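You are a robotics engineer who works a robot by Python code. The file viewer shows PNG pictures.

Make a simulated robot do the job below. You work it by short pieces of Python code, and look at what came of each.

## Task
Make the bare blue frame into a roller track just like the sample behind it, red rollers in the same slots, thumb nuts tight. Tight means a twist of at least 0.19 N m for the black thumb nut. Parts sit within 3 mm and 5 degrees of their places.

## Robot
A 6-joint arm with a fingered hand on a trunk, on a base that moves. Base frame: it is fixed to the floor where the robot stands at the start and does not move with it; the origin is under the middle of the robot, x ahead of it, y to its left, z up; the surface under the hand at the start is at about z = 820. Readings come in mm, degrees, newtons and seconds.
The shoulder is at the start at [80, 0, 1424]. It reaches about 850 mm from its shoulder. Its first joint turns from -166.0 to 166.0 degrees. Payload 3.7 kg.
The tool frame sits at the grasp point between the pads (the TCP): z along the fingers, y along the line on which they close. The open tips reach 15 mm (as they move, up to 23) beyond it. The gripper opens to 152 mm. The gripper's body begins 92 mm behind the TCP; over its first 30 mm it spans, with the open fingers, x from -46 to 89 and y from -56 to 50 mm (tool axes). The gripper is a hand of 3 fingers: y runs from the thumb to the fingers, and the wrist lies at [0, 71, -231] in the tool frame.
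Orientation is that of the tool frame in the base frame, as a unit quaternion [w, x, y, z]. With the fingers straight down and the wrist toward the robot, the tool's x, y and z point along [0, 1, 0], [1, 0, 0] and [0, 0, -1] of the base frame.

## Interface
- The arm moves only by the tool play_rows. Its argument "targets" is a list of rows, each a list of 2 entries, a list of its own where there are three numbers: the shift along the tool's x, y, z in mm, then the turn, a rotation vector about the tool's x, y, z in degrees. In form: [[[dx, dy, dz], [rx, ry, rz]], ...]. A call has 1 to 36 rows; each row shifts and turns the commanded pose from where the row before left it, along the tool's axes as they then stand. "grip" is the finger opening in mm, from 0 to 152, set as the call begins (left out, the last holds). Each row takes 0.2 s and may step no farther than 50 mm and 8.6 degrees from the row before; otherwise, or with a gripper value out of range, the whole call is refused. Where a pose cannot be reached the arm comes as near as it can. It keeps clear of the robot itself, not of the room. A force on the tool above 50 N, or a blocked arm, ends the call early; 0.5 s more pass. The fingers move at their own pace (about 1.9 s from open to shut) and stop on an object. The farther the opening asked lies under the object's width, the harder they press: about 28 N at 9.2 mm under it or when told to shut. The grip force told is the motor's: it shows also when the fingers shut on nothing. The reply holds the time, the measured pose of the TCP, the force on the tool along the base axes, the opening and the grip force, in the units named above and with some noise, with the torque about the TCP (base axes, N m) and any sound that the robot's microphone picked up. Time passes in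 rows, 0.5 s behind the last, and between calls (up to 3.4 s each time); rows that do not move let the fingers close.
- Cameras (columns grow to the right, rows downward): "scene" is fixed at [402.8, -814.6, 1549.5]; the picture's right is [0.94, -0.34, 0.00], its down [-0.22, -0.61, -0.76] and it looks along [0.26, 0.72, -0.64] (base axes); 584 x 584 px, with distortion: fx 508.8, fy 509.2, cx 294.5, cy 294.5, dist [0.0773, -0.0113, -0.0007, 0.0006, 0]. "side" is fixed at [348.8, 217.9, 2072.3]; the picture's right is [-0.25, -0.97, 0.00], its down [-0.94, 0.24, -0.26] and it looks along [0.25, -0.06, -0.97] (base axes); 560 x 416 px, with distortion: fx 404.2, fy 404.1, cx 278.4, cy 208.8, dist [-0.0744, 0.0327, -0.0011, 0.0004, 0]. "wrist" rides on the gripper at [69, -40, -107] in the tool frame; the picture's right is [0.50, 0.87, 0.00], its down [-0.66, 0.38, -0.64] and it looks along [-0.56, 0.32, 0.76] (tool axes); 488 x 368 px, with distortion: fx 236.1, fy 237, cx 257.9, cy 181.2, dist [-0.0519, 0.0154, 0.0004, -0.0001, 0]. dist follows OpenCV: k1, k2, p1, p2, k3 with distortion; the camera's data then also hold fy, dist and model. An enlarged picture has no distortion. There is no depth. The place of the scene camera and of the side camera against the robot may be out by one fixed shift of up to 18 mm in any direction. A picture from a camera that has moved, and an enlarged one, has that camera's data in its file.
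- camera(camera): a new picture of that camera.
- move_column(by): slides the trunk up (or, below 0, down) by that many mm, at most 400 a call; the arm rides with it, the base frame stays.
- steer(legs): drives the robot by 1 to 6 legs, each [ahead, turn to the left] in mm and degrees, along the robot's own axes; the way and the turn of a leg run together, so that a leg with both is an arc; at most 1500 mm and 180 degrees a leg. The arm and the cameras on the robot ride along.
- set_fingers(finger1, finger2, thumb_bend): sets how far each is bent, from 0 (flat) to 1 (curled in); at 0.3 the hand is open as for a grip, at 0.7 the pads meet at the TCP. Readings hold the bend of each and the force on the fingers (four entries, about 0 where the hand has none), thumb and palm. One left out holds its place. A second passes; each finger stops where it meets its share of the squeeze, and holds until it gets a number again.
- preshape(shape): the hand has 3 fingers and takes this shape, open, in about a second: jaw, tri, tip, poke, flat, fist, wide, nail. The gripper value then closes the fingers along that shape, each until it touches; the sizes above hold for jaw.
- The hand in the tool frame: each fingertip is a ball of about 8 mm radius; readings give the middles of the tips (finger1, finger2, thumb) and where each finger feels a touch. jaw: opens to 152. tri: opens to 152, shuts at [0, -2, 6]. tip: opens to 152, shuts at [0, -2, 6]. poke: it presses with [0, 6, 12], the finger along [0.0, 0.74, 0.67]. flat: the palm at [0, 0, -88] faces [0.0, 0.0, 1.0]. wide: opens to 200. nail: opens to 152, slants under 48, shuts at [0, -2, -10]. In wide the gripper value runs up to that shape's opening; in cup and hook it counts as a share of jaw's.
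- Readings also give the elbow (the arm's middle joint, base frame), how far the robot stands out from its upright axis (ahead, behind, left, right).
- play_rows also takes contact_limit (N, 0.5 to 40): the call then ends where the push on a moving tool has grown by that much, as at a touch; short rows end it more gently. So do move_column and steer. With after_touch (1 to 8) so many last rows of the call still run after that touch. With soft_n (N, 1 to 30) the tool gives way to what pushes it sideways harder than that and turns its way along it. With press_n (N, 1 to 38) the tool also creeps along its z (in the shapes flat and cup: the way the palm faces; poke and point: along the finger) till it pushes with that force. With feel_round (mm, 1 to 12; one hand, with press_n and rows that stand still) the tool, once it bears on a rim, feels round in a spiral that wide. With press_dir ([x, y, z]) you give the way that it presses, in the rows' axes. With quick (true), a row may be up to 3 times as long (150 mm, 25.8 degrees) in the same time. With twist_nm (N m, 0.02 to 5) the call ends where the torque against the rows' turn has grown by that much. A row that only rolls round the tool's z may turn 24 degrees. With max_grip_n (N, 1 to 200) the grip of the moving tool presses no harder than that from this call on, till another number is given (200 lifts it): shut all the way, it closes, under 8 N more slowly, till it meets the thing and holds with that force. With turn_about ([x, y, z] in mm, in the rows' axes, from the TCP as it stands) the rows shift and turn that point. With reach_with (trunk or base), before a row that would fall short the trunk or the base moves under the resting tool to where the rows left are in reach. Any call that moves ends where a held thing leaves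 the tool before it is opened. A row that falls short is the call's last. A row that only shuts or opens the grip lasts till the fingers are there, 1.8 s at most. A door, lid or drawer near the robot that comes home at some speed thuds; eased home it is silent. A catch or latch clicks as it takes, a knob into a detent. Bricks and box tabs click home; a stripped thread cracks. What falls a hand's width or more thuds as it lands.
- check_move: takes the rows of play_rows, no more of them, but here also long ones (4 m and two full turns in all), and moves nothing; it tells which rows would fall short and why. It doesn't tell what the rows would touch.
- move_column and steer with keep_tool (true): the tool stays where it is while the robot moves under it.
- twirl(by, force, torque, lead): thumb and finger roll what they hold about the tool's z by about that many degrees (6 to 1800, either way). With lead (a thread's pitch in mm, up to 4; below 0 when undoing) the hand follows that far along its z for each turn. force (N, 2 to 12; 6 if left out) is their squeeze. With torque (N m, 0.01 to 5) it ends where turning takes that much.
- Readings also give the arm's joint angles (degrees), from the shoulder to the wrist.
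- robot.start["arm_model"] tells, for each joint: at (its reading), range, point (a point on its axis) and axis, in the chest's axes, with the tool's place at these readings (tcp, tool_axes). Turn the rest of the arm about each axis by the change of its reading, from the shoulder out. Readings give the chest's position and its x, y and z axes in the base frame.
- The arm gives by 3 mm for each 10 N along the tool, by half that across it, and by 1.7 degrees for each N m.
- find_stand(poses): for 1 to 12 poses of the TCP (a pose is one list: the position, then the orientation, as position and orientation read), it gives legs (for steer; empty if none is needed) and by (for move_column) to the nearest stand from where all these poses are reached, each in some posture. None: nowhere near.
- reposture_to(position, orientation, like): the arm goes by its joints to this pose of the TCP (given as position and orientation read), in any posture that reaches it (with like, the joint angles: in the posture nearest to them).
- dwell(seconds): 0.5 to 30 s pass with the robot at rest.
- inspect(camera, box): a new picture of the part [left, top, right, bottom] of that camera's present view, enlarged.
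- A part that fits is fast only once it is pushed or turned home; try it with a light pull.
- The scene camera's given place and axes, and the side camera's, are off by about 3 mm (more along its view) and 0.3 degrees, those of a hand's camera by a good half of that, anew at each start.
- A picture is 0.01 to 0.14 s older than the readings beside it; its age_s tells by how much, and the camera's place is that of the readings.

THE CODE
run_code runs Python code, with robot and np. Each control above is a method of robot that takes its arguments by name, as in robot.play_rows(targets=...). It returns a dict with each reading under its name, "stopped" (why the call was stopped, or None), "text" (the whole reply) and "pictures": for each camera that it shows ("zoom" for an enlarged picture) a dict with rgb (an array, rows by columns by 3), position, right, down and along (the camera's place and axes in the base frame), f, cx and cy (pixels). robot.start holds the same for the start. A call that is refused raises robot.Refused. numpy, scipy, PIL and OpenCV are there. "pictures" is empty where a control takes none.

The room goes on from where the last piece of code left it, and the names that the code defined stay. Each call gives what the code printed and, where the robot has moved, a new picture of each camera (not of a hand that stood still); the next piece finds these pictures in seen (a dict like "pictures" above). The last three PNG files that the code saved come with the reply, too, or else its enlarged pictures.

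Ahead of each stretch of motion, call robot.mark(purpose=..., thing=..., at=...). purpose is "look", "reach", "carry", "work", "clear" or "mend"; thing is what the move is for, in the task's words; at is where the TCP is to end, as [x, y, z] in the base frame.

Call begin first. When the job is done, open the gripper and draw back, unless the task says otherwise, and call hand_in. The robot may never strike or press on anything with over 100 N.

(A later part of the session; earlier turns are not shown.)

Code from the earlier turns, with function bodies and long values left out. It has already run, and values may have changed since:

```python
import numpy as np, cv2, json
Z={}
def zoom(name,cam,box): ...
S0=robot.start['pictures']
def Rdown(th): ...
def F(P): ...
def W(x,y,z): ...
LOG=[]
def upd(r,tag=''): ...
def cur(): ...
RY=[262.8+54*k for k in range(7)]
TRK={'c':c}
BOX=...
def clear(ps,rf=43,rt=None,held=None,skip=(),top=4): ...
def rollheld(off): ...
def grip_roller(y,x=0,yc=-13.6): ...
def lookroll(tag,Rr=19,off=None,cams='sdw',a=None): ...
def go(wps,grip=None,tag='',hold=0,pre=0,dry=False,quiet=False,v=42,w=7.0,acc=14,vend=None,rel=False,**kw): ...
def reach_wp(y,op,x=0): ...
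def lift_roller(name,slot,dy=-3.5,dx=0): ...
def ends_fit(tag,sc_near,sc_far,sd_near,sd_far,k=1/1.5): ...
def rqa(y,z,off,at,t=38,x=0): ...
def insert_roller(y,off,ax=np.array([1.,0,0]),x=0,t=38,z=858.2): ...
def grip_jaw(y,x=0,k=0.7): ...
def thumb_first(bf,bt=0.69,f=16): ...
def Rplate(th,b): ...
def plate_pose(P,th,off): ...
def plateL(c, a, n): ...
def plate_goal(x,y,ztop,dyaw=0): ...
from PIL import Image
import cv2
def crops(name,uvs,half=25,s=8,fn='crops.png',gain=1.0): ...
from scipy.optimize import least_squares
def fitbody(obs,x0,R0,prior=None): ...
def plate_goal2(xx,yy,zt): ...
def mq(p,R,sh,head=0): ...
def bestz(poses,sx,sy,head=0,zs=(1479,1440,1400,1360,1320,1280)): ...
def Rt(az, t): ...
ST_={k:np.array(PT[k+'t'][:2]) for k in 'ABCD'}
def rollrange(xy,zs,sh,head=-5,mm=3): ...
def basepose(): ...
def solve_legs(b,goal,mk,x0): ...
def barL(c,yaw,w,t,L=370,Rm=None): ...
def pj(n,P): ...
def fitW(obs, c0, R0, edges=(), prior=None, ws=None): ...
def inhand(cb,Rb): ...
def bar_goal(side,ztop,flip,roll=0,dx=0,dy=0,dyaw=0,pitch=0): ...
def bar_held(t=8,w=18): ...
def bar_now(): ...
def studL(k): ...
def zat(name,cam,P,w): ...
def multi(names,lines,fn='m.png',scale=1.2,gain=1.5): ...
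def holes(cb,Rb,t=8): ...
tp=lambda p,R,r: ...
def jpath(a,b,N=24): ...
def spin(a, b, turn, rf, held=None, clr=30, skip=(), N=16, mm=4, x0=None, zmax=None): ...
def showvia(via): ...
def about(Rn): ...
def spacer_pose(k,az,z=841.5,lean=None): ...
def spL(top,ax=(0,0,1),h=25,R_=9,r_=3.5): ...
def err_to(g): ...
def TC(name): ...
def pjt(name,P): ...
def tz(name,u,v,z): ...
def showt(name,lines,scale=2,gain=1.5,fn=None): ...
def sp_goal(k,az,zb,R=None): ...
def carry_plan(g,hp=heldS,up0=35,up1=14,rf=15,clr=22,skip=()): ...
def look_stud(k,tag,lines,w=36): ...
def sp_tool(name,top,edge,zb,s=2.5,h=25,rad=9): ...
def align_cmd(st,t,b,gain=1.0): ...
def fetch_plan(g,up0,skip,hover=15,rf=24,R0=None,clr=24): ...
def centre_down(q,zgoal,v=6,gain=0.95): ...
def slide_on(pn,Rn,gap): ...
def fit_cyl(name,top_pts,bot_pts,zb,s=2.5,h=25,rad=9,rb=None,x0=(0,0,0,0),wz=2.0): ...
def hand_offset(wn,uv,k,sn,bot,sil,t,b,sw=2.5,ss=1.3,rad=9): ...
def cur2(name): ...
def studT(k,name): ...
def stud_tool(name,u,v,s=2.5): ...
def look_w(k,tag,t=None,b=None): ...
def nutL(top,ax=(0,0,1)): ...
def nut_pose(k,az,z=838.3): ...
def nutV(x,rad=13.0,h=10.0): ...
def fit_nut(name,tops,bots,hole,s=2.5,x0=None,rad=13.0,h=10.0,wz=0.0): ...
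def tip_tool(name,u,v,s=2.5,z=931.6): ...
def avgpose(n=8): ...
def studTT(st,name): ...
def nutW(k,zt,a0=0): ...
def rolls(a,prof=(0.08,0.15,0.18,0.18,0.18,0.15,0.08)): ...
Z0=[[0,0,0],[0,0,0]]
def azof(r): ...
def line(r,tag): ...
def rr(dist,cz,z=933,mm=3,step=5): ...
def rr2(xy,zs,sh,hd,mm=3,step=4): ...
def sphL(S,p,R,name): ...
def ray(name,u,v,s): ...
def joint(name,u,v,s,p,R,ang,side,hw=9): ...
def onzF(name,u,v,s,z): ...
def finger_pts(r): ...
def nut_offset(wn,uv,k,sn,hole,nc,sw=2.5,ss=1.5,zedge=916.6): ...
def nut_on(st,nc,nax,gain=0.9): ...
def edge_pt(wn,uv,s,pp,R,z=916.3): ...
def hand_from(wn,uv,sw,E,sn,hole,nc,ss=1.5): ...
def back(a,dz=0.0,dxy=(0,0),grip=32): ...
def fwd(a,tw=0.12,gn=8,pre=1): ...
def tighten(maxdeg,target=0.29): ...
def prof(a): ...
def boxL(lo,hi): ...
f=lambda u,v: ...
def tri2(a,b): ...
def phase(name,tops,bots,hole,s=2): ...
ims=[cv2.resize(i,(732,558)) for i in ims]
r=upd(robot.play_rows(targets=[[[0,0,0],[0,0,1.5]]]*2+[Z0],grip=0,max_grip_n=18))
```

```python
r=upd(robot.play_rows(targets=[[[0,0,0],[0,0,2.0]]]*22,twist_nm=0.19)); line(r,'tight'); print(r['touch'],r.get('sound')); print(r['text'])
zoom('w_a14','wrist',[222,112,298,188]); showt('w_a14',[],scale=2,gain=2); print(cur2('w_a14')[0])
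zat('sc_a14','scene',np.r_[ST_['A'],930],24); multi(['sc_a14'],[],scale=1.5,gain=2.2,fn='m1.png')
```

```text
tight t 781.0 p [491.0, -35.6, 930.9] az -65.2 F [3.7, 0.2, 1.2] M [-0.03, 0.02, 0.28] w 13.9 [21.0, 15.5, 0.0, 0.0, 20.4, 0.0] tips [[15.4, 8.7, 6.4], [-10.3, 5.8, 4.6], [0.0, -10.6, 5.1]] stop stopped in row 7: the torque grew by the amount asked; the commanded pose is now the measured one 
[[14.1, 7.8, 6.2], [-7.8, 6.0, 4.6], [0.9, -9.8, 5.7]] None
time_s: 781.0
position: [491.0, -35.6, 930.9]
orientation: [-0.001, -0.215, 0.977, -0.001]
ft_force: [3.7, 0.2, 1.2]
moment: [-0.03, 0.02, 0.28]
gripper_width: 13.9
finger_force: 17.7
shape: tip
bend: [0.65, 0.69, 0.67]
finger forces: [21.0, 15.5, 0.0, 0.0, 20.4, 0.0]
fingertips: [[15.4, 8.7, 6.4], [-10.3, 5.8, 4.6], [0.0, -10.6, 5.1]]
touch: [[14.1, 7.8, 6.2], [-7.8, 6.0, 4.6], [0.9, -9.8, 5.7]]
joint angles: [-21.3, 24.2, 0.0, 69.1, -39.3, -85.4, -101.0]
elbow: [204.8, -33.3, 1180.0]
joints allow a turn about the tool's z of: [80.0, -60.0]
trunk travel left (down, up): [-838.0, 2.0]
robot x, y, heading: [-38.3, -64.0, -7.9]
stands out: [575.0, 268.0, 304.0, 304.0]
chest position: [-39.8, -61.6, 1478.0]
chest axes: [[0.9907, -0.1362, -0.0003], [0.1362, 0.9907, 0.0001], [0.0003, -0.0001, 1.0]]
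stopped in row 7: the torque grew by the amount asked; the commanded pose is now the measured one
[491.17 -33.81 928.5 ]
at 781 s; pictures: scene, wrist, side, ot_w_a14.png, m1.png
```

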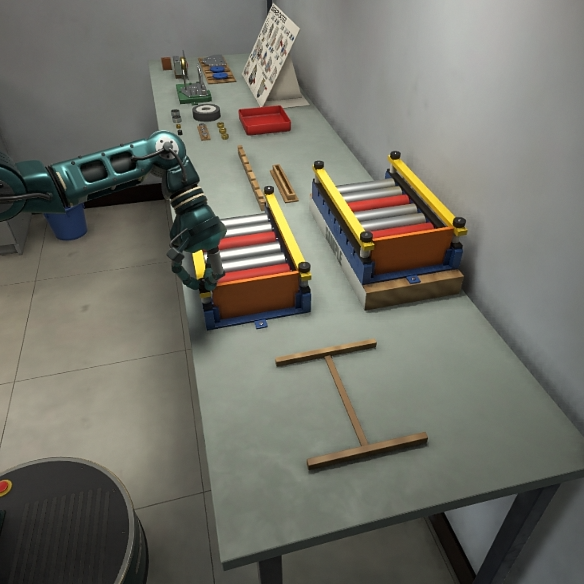

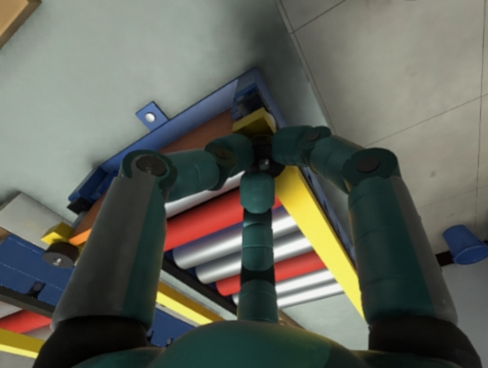

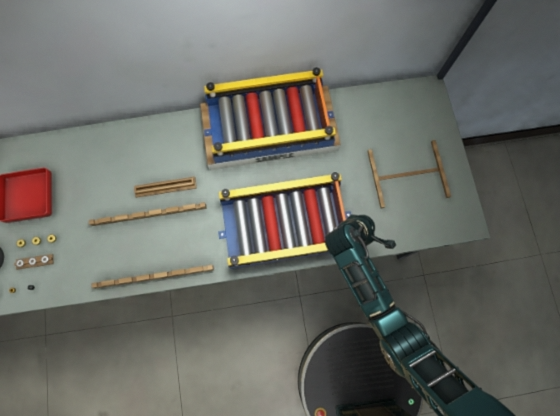

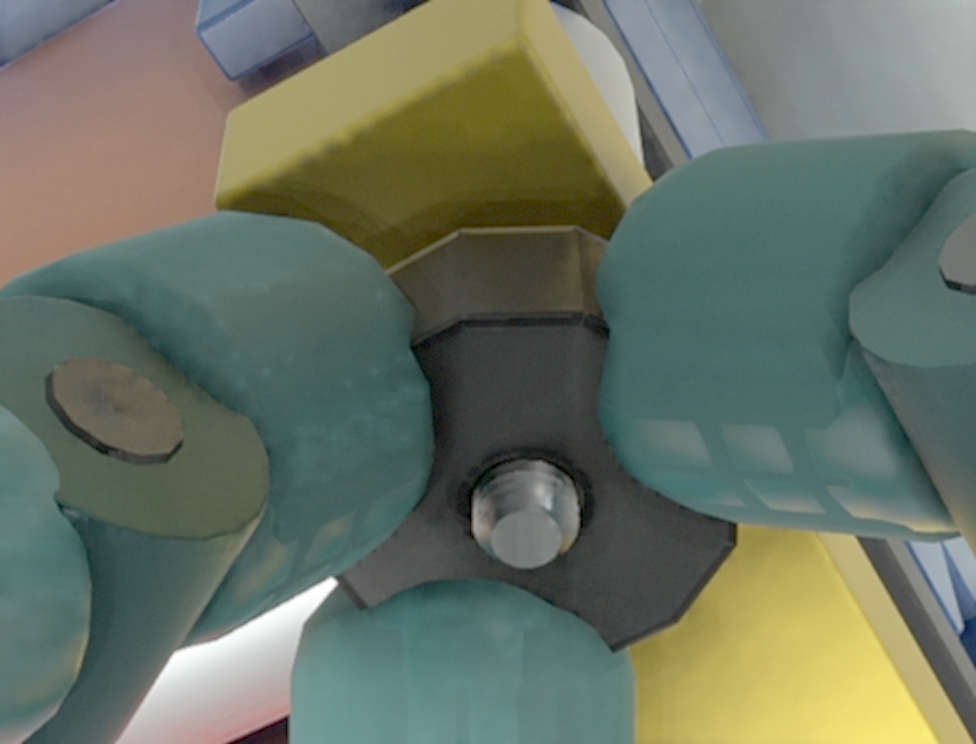

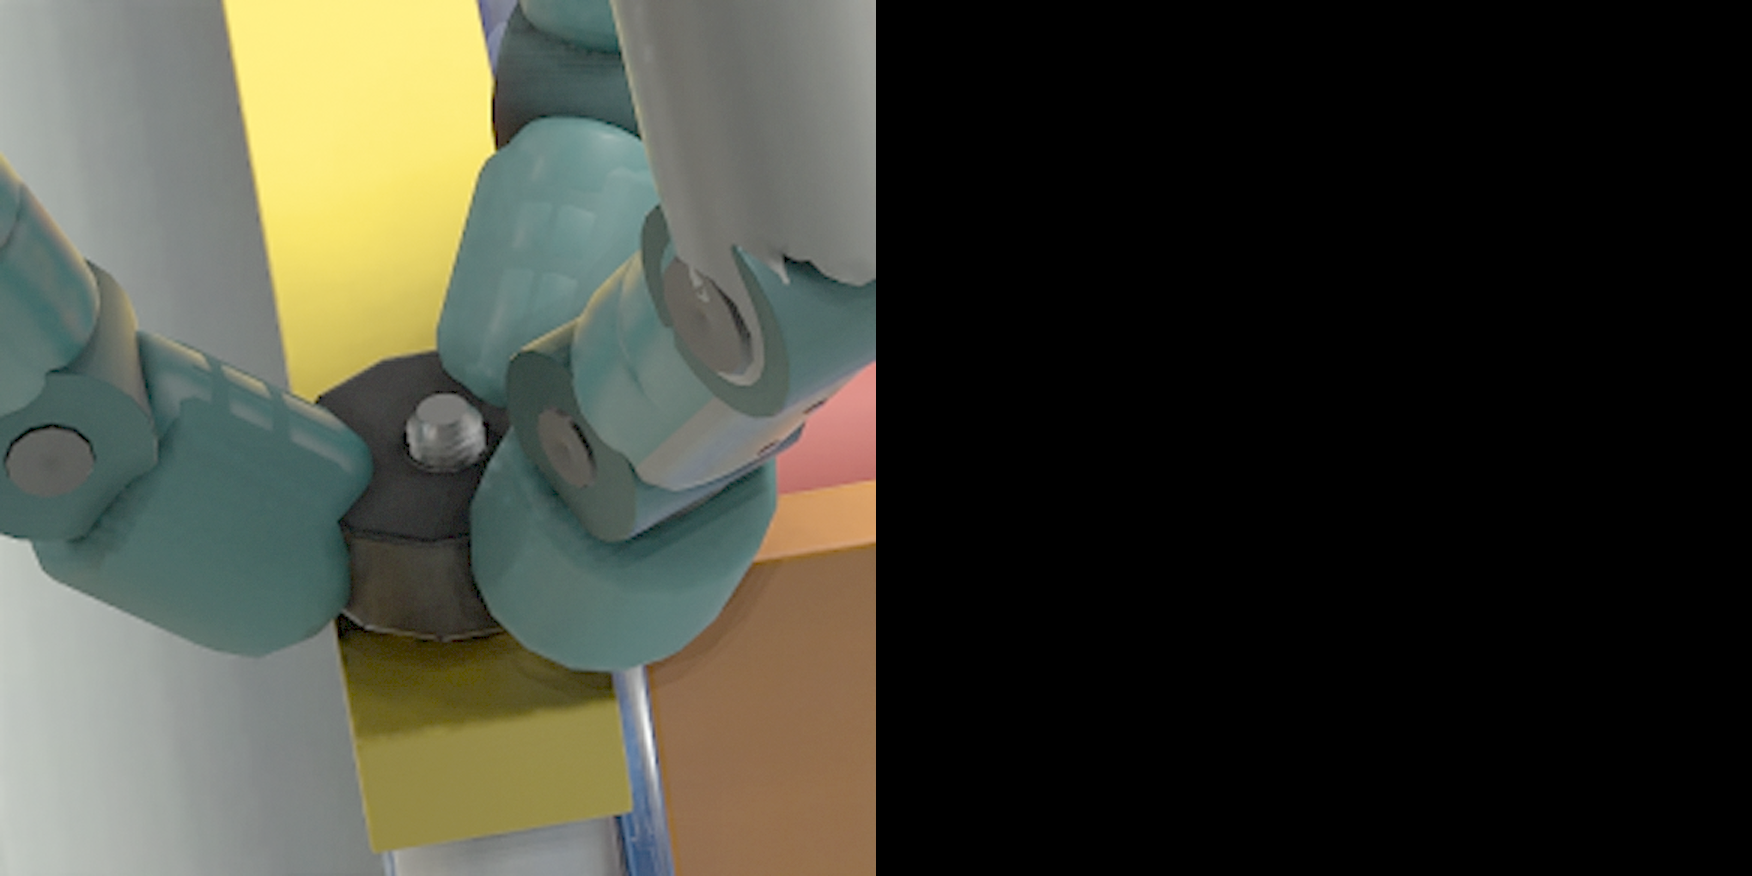

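```python
TRK['c']=cur(); pc,Rc=TRK['c']
a=pc+Rc@np.array([2.0,1.5,-2.5]); b=a+[0,0,14]; c=a+[-4,-2,55]; e=np.array([365.,-95,1060])
wp=[(a,Rc,1,3.5),(b,Rc,5,14),(c,Rc,25),(e,Rdown(-60))]
ps=go(wp,dry=True); print(len(ps)); print([np.round(p_[0],0).tolist() for p_ in ps]); print(clear(ps[2:],rf=36,skip=('N1',),top=6))
```

```text
n=9 margin 6.0 at row 8 q=[ -15.    7.    0.  125.  -39. -109. -133.] maxstep 12
every row is in reach
fingertips at the last pose, as now bent (base frame): [[346.0, -94.0, 1054.0], [369.0, -84.0, 1056.0], [369.0, -104.0, 1055.0]]
9
[[489.0, -35.0, 933.0], [489.0, -35.0, 944.0], [487.0, -36.0, 964.0], [476.0, -41.0, 992.0], [446.0, -56.0, 1011.0], [416.0, -70.0, 1030.0], [390.0, -83.0, 1045.0], [373.0, -91.0, 1055.0], [365.0, -95.0, 1060.0]]
[('studA', (32.5, 0, 23)), ('railN', (33.7, 0, 23)), ('plate', (38.1, 0, 35)), ('spA', (50.0, 0, 23)), ('barN', (70.5, 0, 23)), ('rollers', (72.4, 0, 23))]
at 781 s; pictures: scene, wrist, side
```

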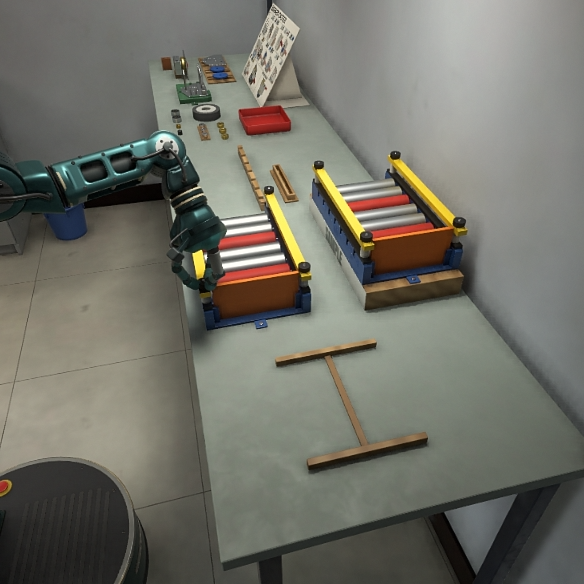

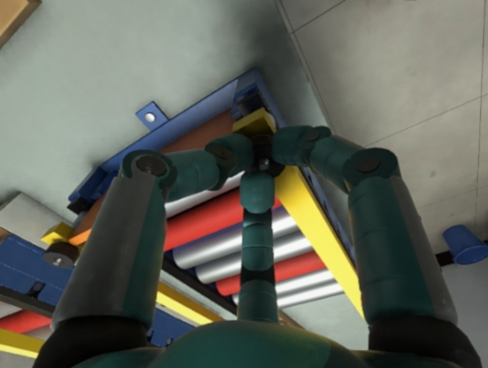

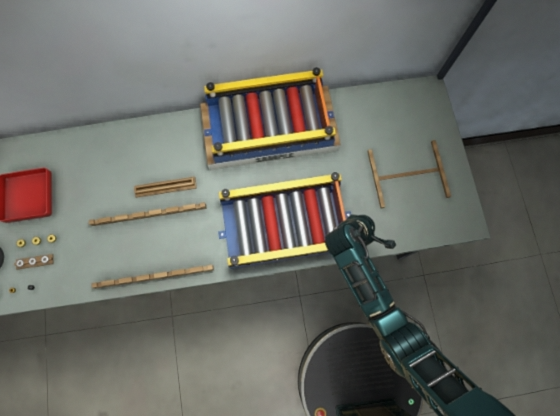

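```python
e=np.array([385.,-105,1045])
wp=[(a,Rc,1,3.5),(b,Rc,5,14),(c,Rc,25),(e,Rdown(-60))]
robot.mark(purpose='clear',thing='black thumb nut',at=[float(x) for x in e])
r=go(wp,grip=42,pre=1); print(r.get('sound'))
zat('sc_f','scene',W(0,0,880),150); zat('sc_s','scene',W(335,0,930),170)
zat('sd_f','side',W(0,0,880),160); zat('sd_s','side',W(335,0,930),160)
multi(['sc_f','sc_s','sd_f','sd_s'],[],scale=1.5,gain=1.4,fn='m1.png')
```

```text
t 784.2 stop None | p [ 383.9 -105.6 1047.5] F() [-196.66 -244.36 1047.5 ] thumb az -60.93 z [0.0014, 0.0024, -1.0] | force [0.3, -0.4, 0.4] M [-0.04, 0.02, 0.05] | w 42.0 gf 0.2 [0.0, 0.0, 0.1, 0.0, 0.0, 0.0] tips [[24.2, 15.3, 6.2], [-24.6, 15.4, 6.0], [-0.4, -28.6, 6.4]] q [-12.9, 8.4, 0.0, 119.3, -37.3, -105.2, -131.5] chest [-40.4, -61.6, 1478.0]
   n 9 stop None err [-1.1 -0.6  2.5] rot err [ 0.14 -0.08 -0.93] | vs cmd [-1.1 -0.6  2.5]
None
at 784 s; pictures: scene, wrist, side, m1.png
```

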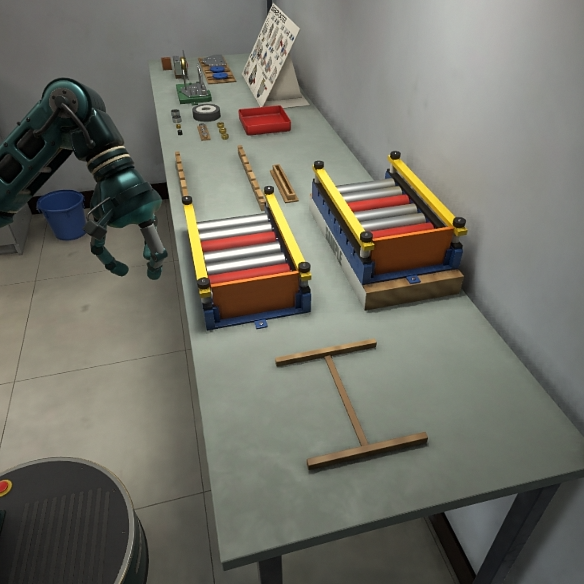

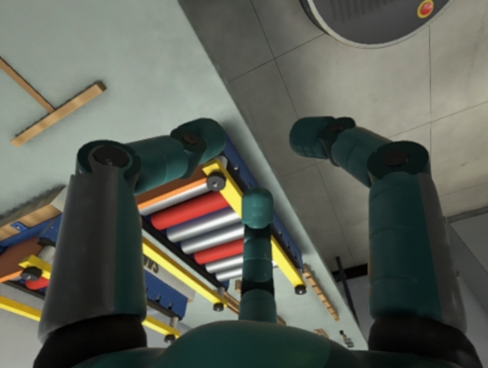

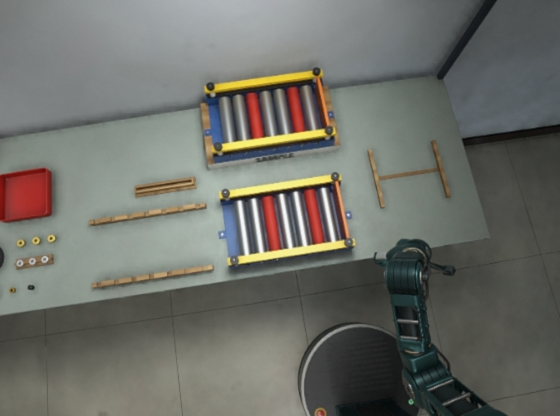

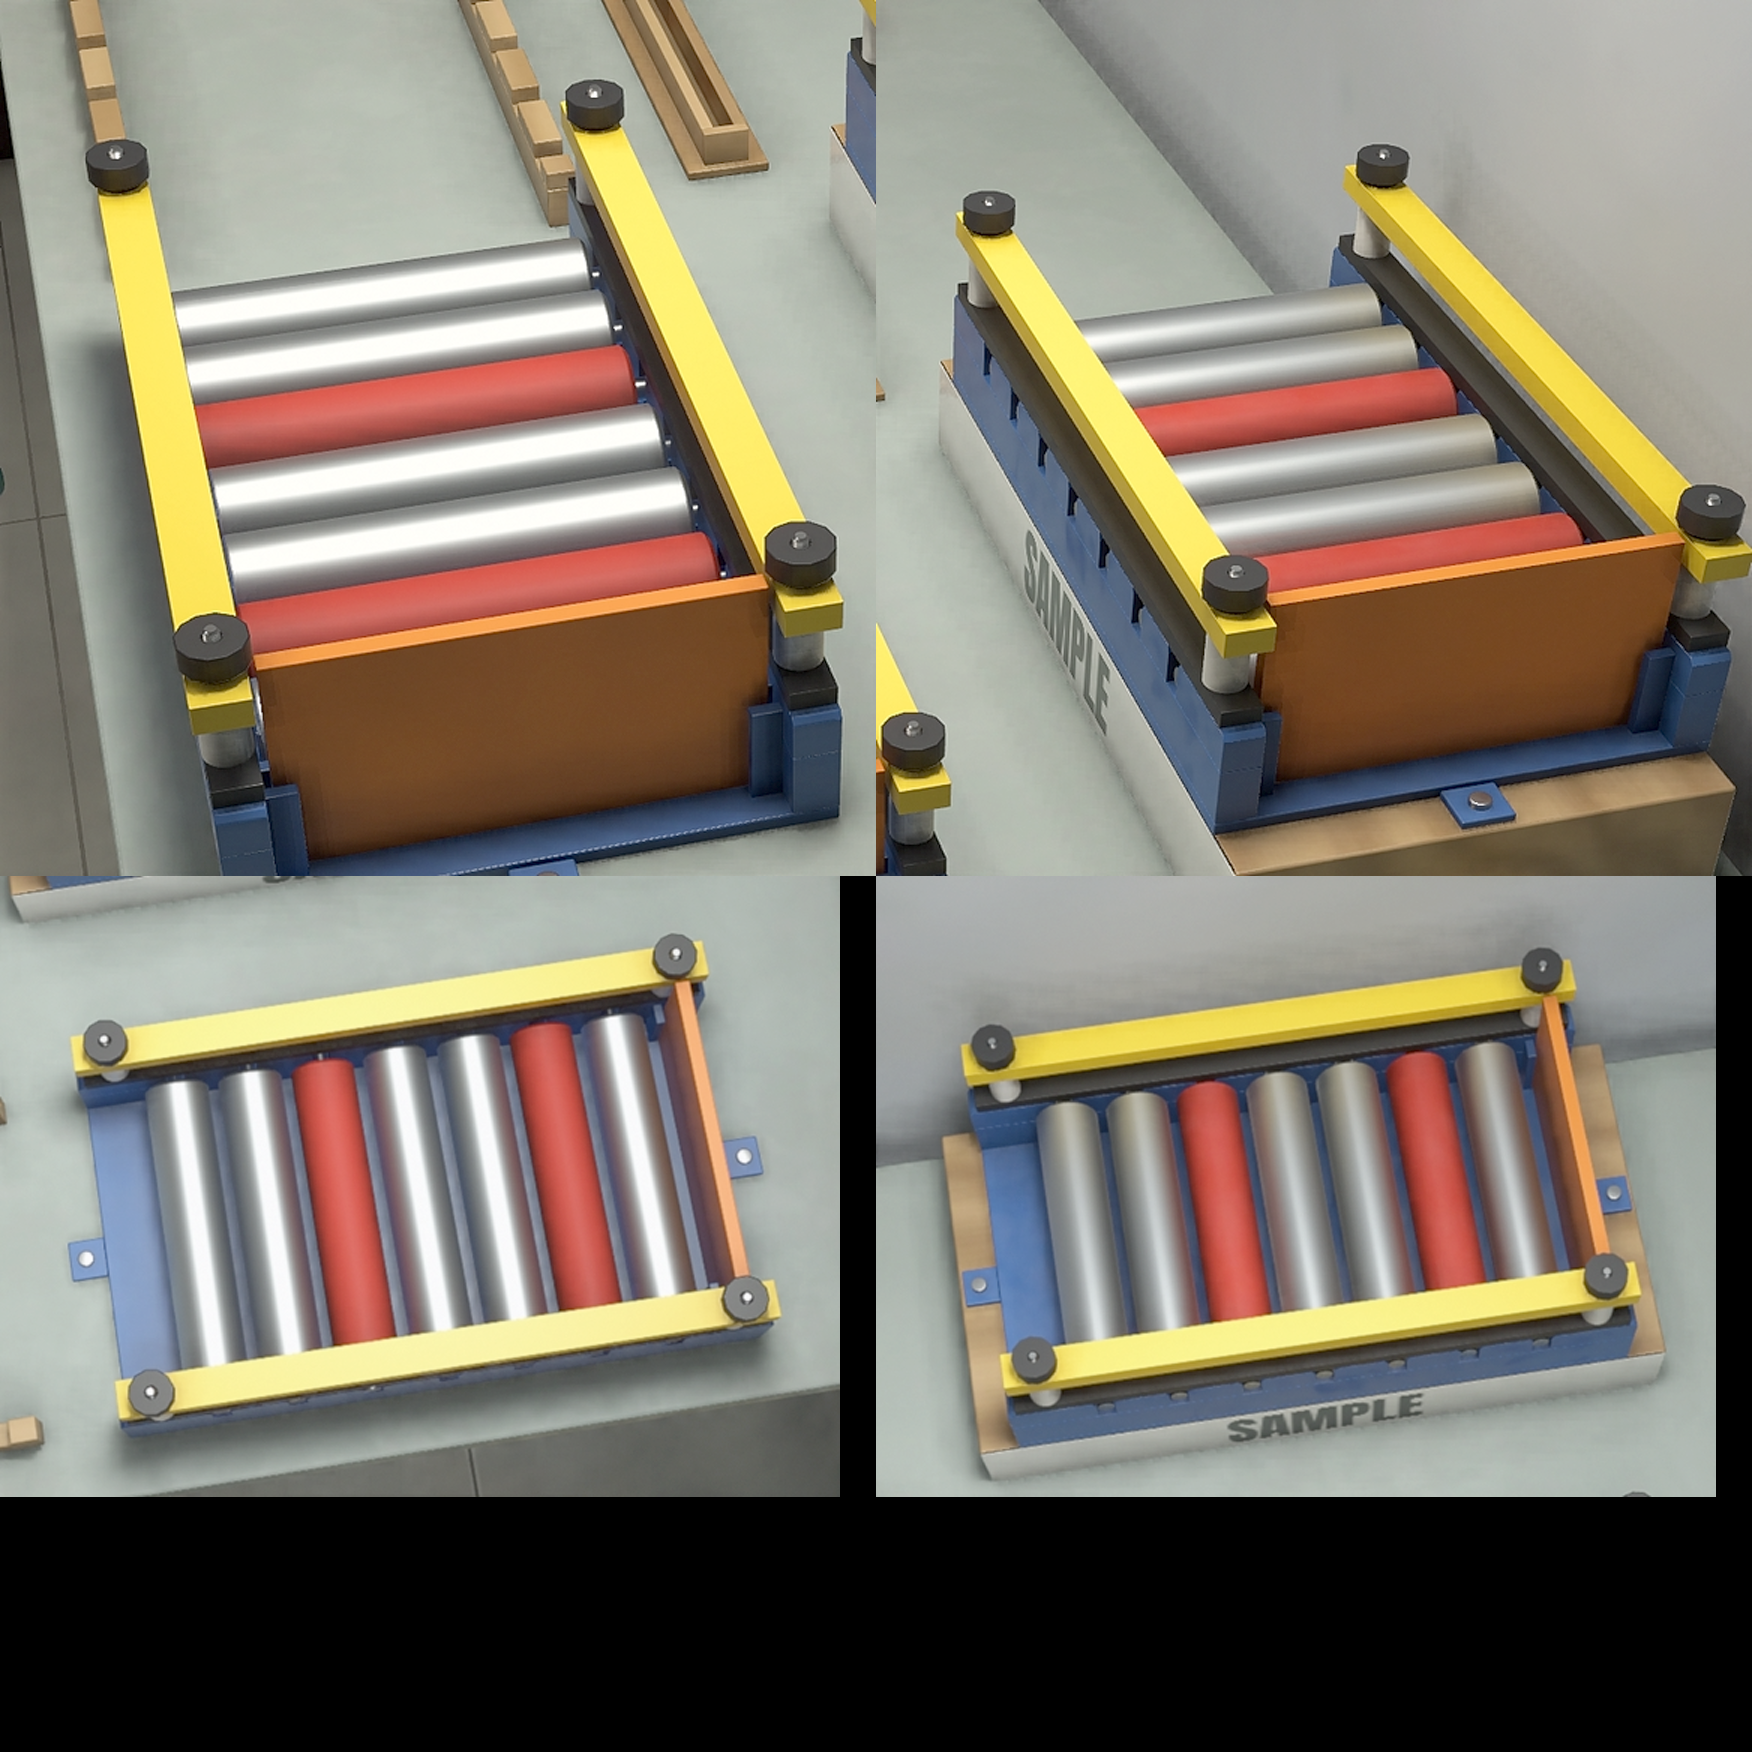

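```python
for k in 'ABCD': zat('sc_n'+k,'scene',np.r_[ST_[k],922],24)
L_=sum([nutW(k,929.3) for k in 'ABCD'],[])
multi(['sc_nD','sc_nC','sc_nA','sc_nB'],L_,scale=1.3,gain=2,fn='m1.png')
print(RY, BOX['rollers'], BOX['wallN'], BOX['wallF'] if 'wallF' in BOX else None)
zat('sd_e1','side',W(85,80,865),62); zat('sd_e2','side',W(85,-80,865),62)
zat('sd_e3','side',W(420,80,915),62); zat('sd_e4','side',W(420,-80,915),62)
multi(['sd_e1','sd_e2','sd_e3','sd_e4'],[],scale=1.5,gain=1.6,fn='m2.png')
```

```text
[262.8, 316.8, 370.8, 424.8, 478.8, 532.8, 586.8] ([-92, -152, 820], [92, 152, 877]) ([-110, -190, 820], [-92, 190, 871.5]) ([92, -190, 820], [110, 190, 871.5])
at 784 s; pictures: m1.png, m2.png
```

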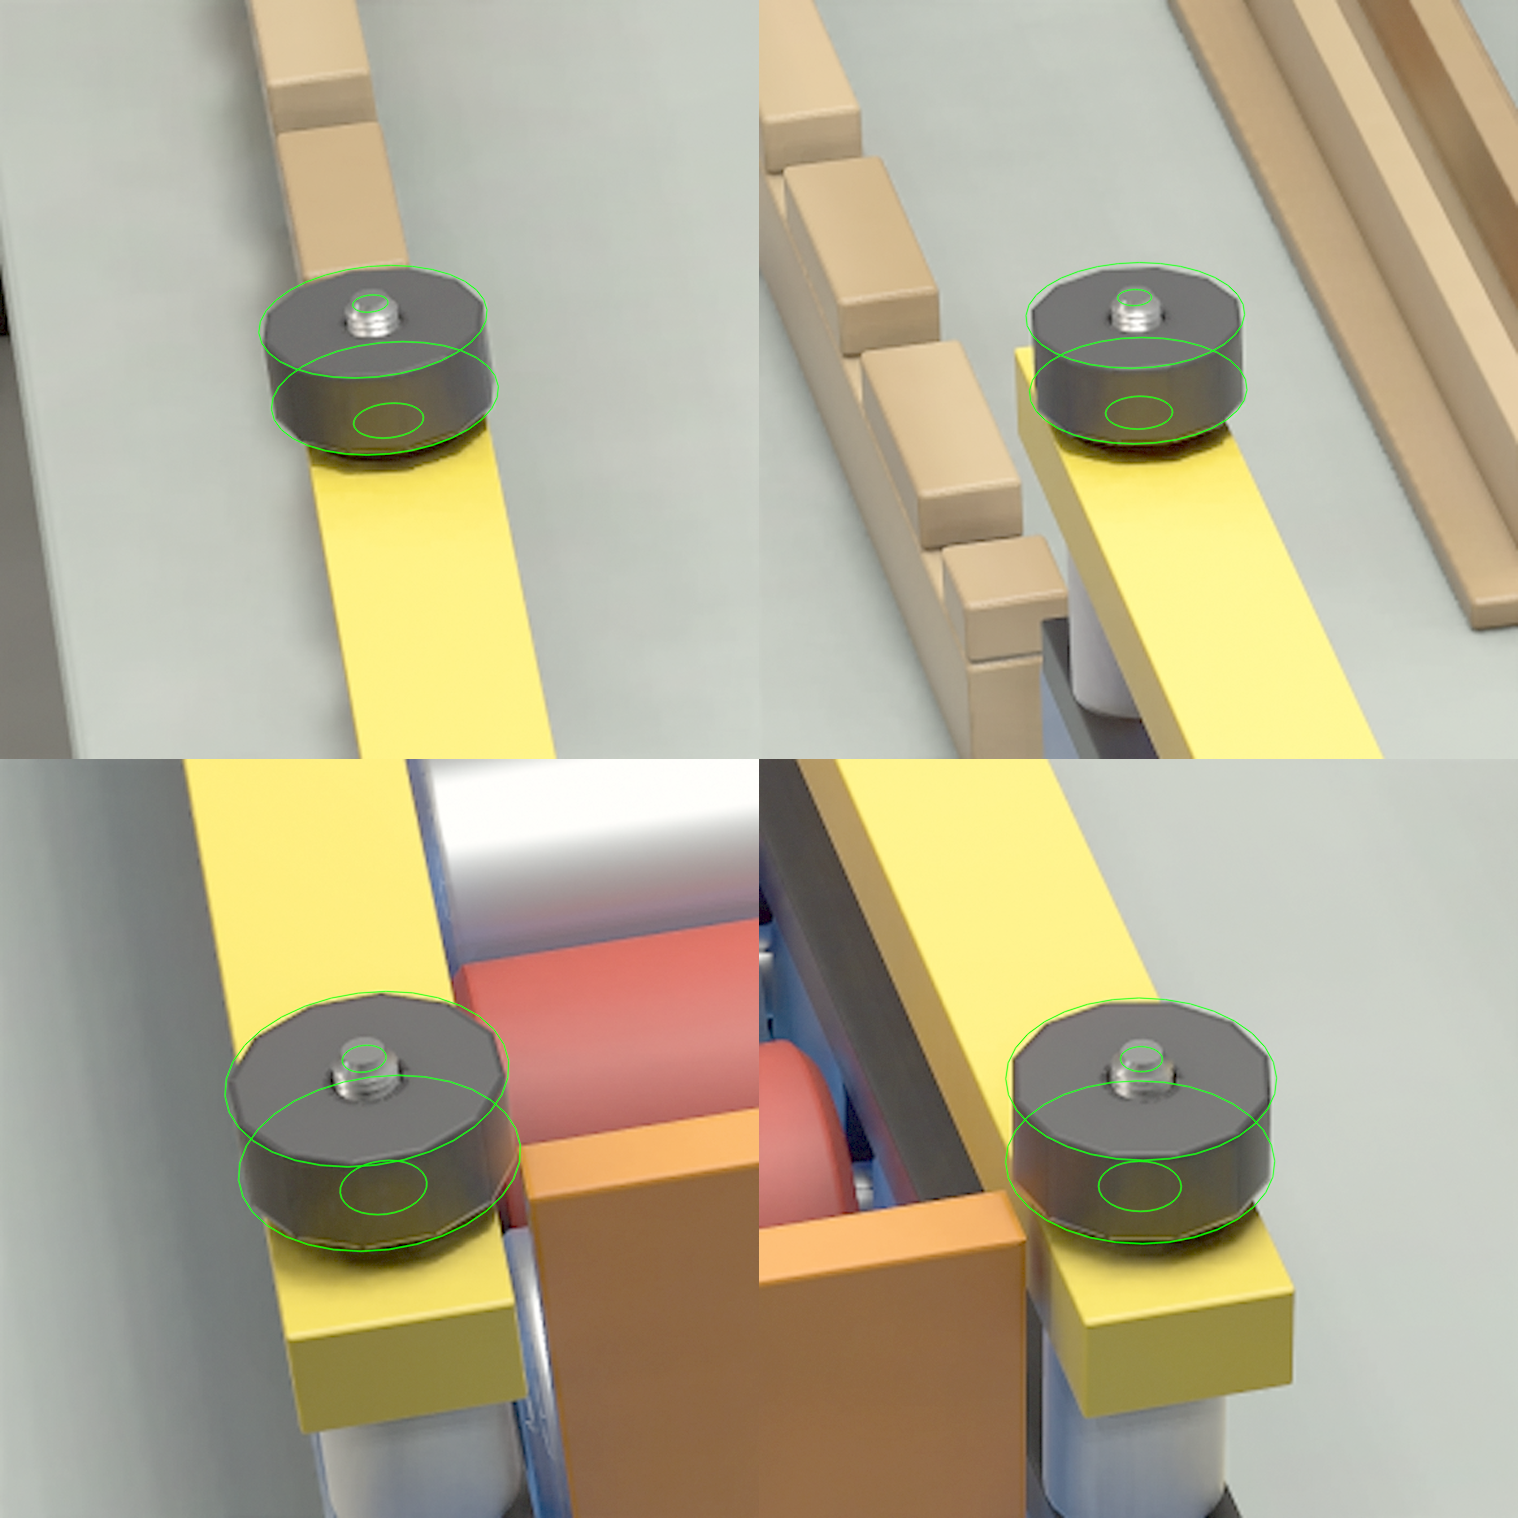

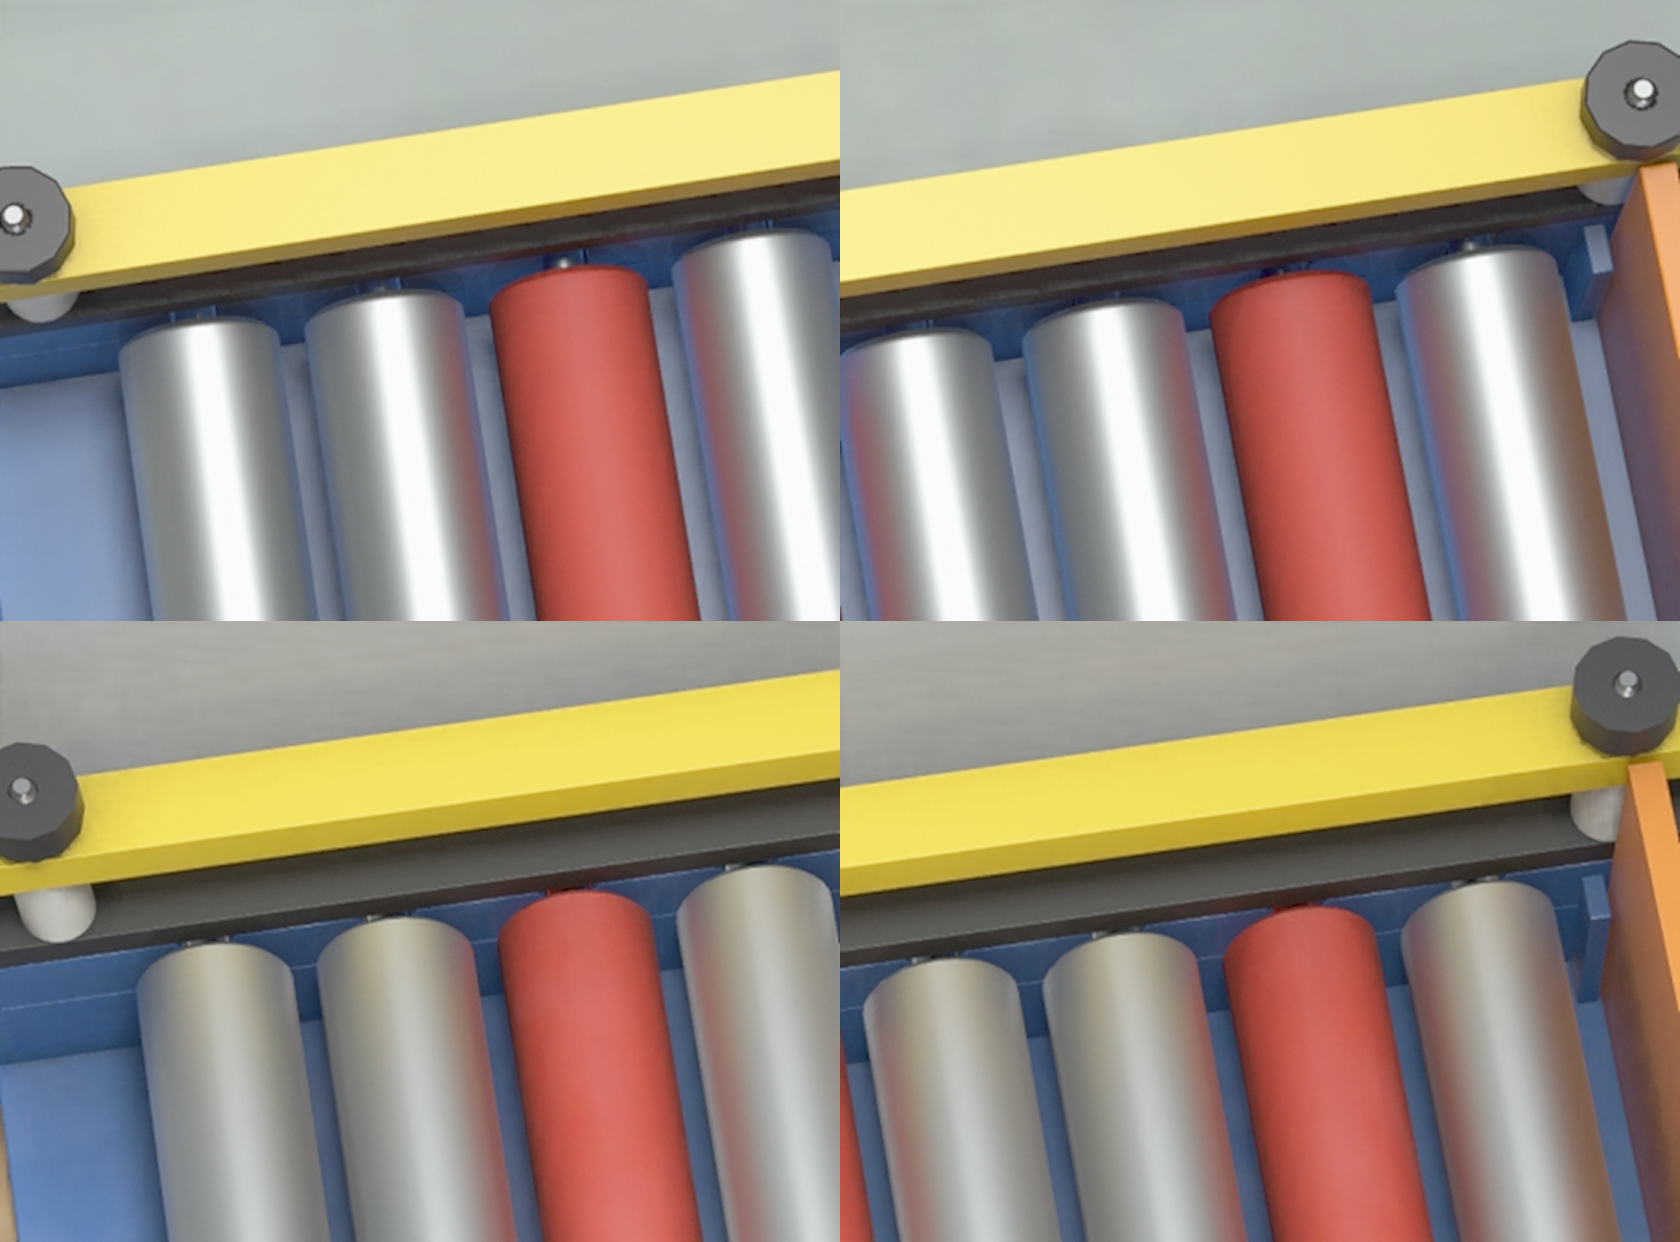

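```python
def hit(n,u,v,z,s=1.5):
    o,d=ray(n,u,v,s); return F(o+d*(z-o[2])/d[2])
ours=[('sd_e1',205,318),('sd_e1',385,290),('sd_e1',572,265),('sd_e1',757,228),('sd_e2',1110-840,296),('sd_e2',1295-840,268),('sd_e2',1475-840,245)]
samp=[('sd_e3',215,941-621),('sd_e3',395,916-621),('sd_e3',575,890-621),('sd_e3',755,865-621),('sd_e4',1120-840,932-621),('sd_e4',1300-840,906-621),('sd_e4',1478-840,880-621)]
dz=982-931.6
sC=hit('sd_e3',21,787-621,932.3+dz); sB=hit('sd_e4',1628-840,680-621,932.3+dz); oC=hit('sd_e1',13,215,932.3); oB=hit('sd_e2',1643-840,89,932.3)
print(oC,oB,sC,sB)
def rel(P,A,B):
    e=(A-B)[:2]/np.linalg.norm((A-B)[:2]); n=np.array([e[1],-e[0]]); m=(A+B)[:2]/2; return np.round([(P[:2]-m)@n,(P[:2]-m)@e],1)
for a_,b_ in zip(ours,samp): print(rel(hit(*a_,876),oC,oB),rel(hit(*b_,876+dz),sC,sB))
print('plate',rel(hit('sd_e2',1658-840,166,917.2),oC,oB),rel(hit('sd_e4',1645-840,764-621,917.2+dz),sC,sB))
a0=np.array(S0['side']['rgb']); a1=np.array(robot.camera(camera='side')['pictures']['side']['rgb'])
b0=np.array(S0['scene']['rgb']); b1=np.array(robot.camera(camera='scene')['pictures']['scene']['rgb'])
pad=lambda a:cv2.copyMakeBorder(a,0,0,0,584-a.shape[1],cv2.BORDER_CONSTANT)
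Image.fromarray(cv2.resize(np.vstack([np.hstack([b0,b1]),np.hstack([pad(a0),pad(a1)])]),None,fx=1.4,fy=1.4,interpolation=cv2.INTER_CUBIC)).save('before_after.png')
```

```text
[101.12 165.05 932.3 ] [ 101.23 -164.94  932.3 ] [430.87 165.1  982.7 ] [ 430.91 -164.99  982.7 ]
[-13.4 128.9] [-12.  129.2]
[-13.3  86.6] [-12.1  85.9]
[-14.2  42.7] [-12.   42.4]
[-12.1  -1.3] [-12.1  -1.1]
[-11.5 -46.3] [-12.1 -44.4]
[-11.6 -89.3] [-12.  -88.2]
[ -12.7 -131.1] [ -11.7 -131.6]
plate [ -13.4 -167.9] [ -12.8 -168.1]
at 784 s; pictures: before_after.png
```

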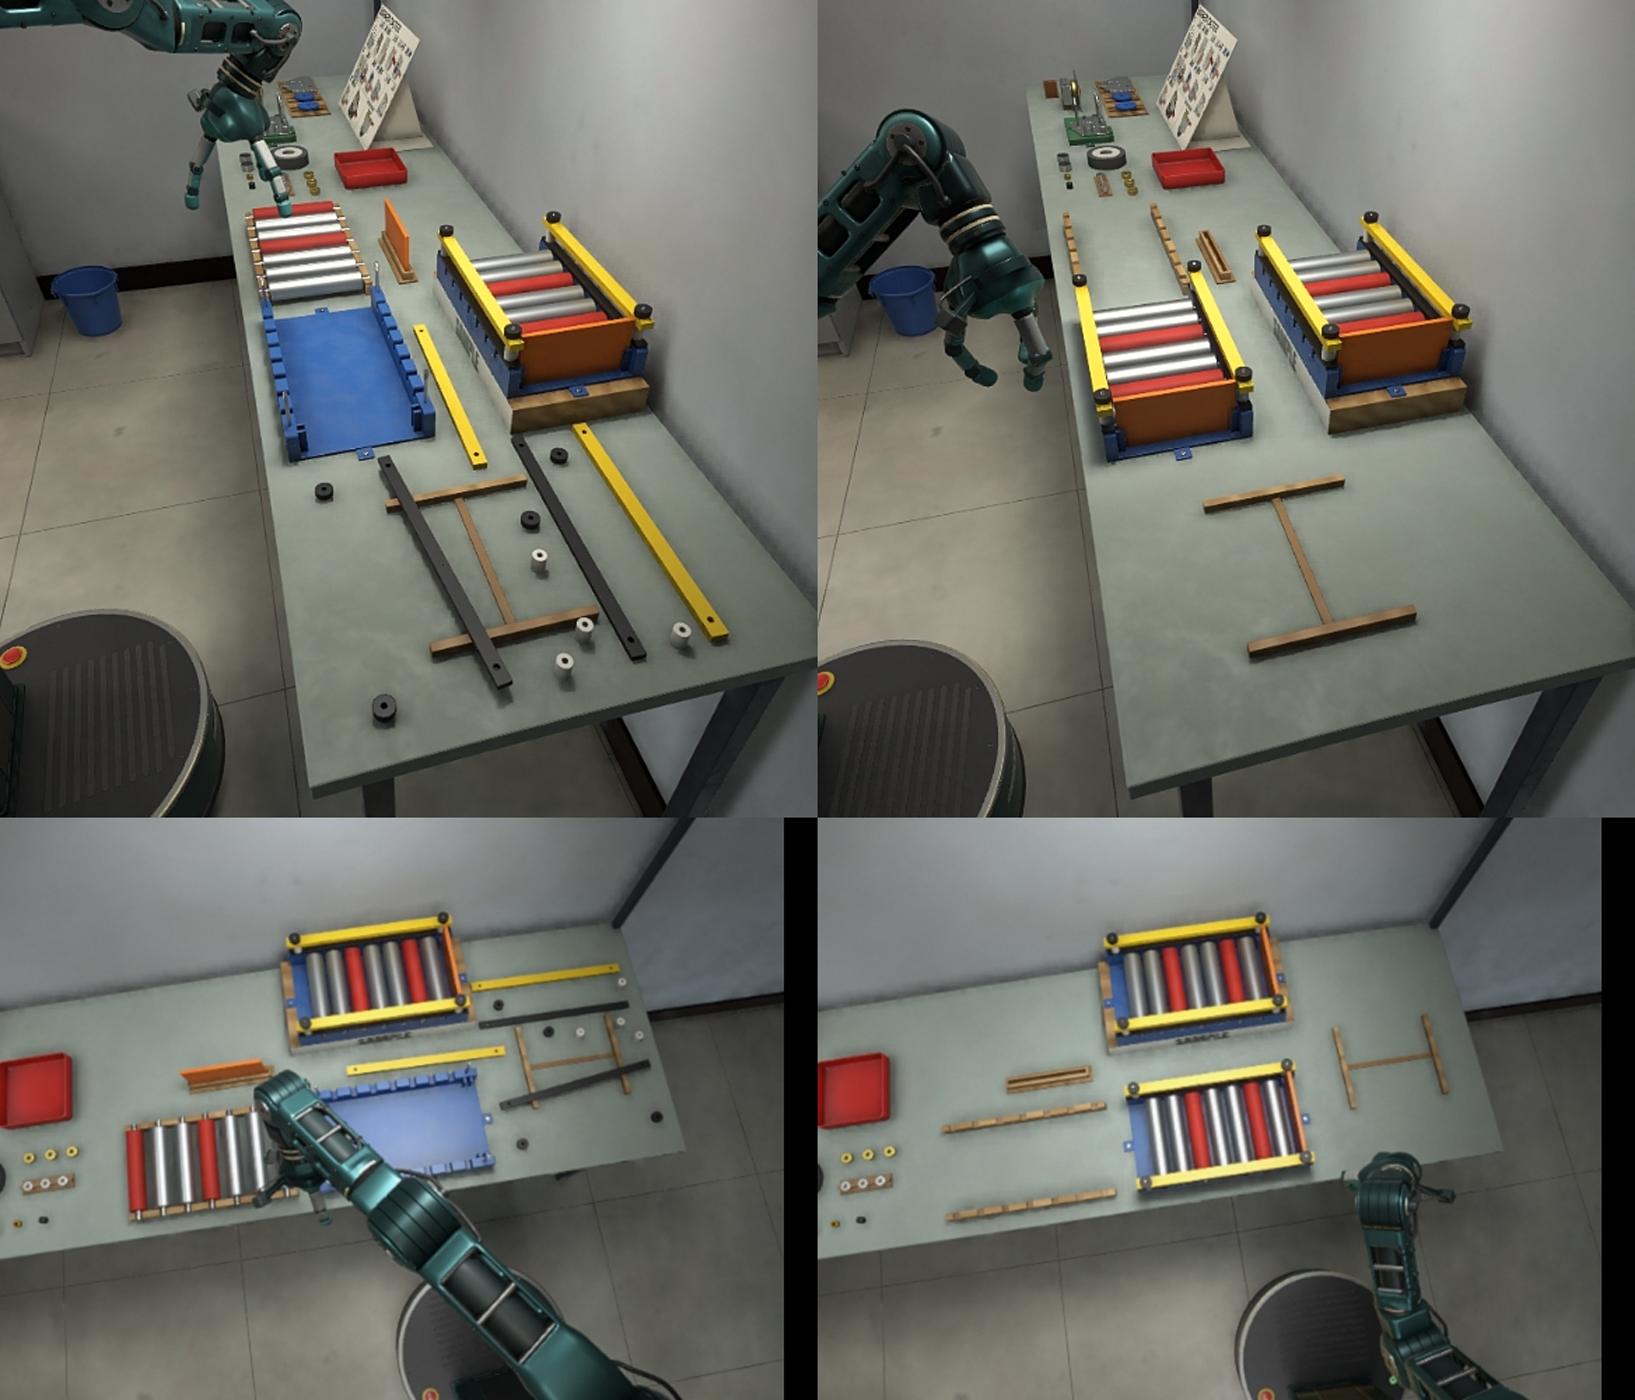

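Request:
hand_in()

```text
Handed in.
```

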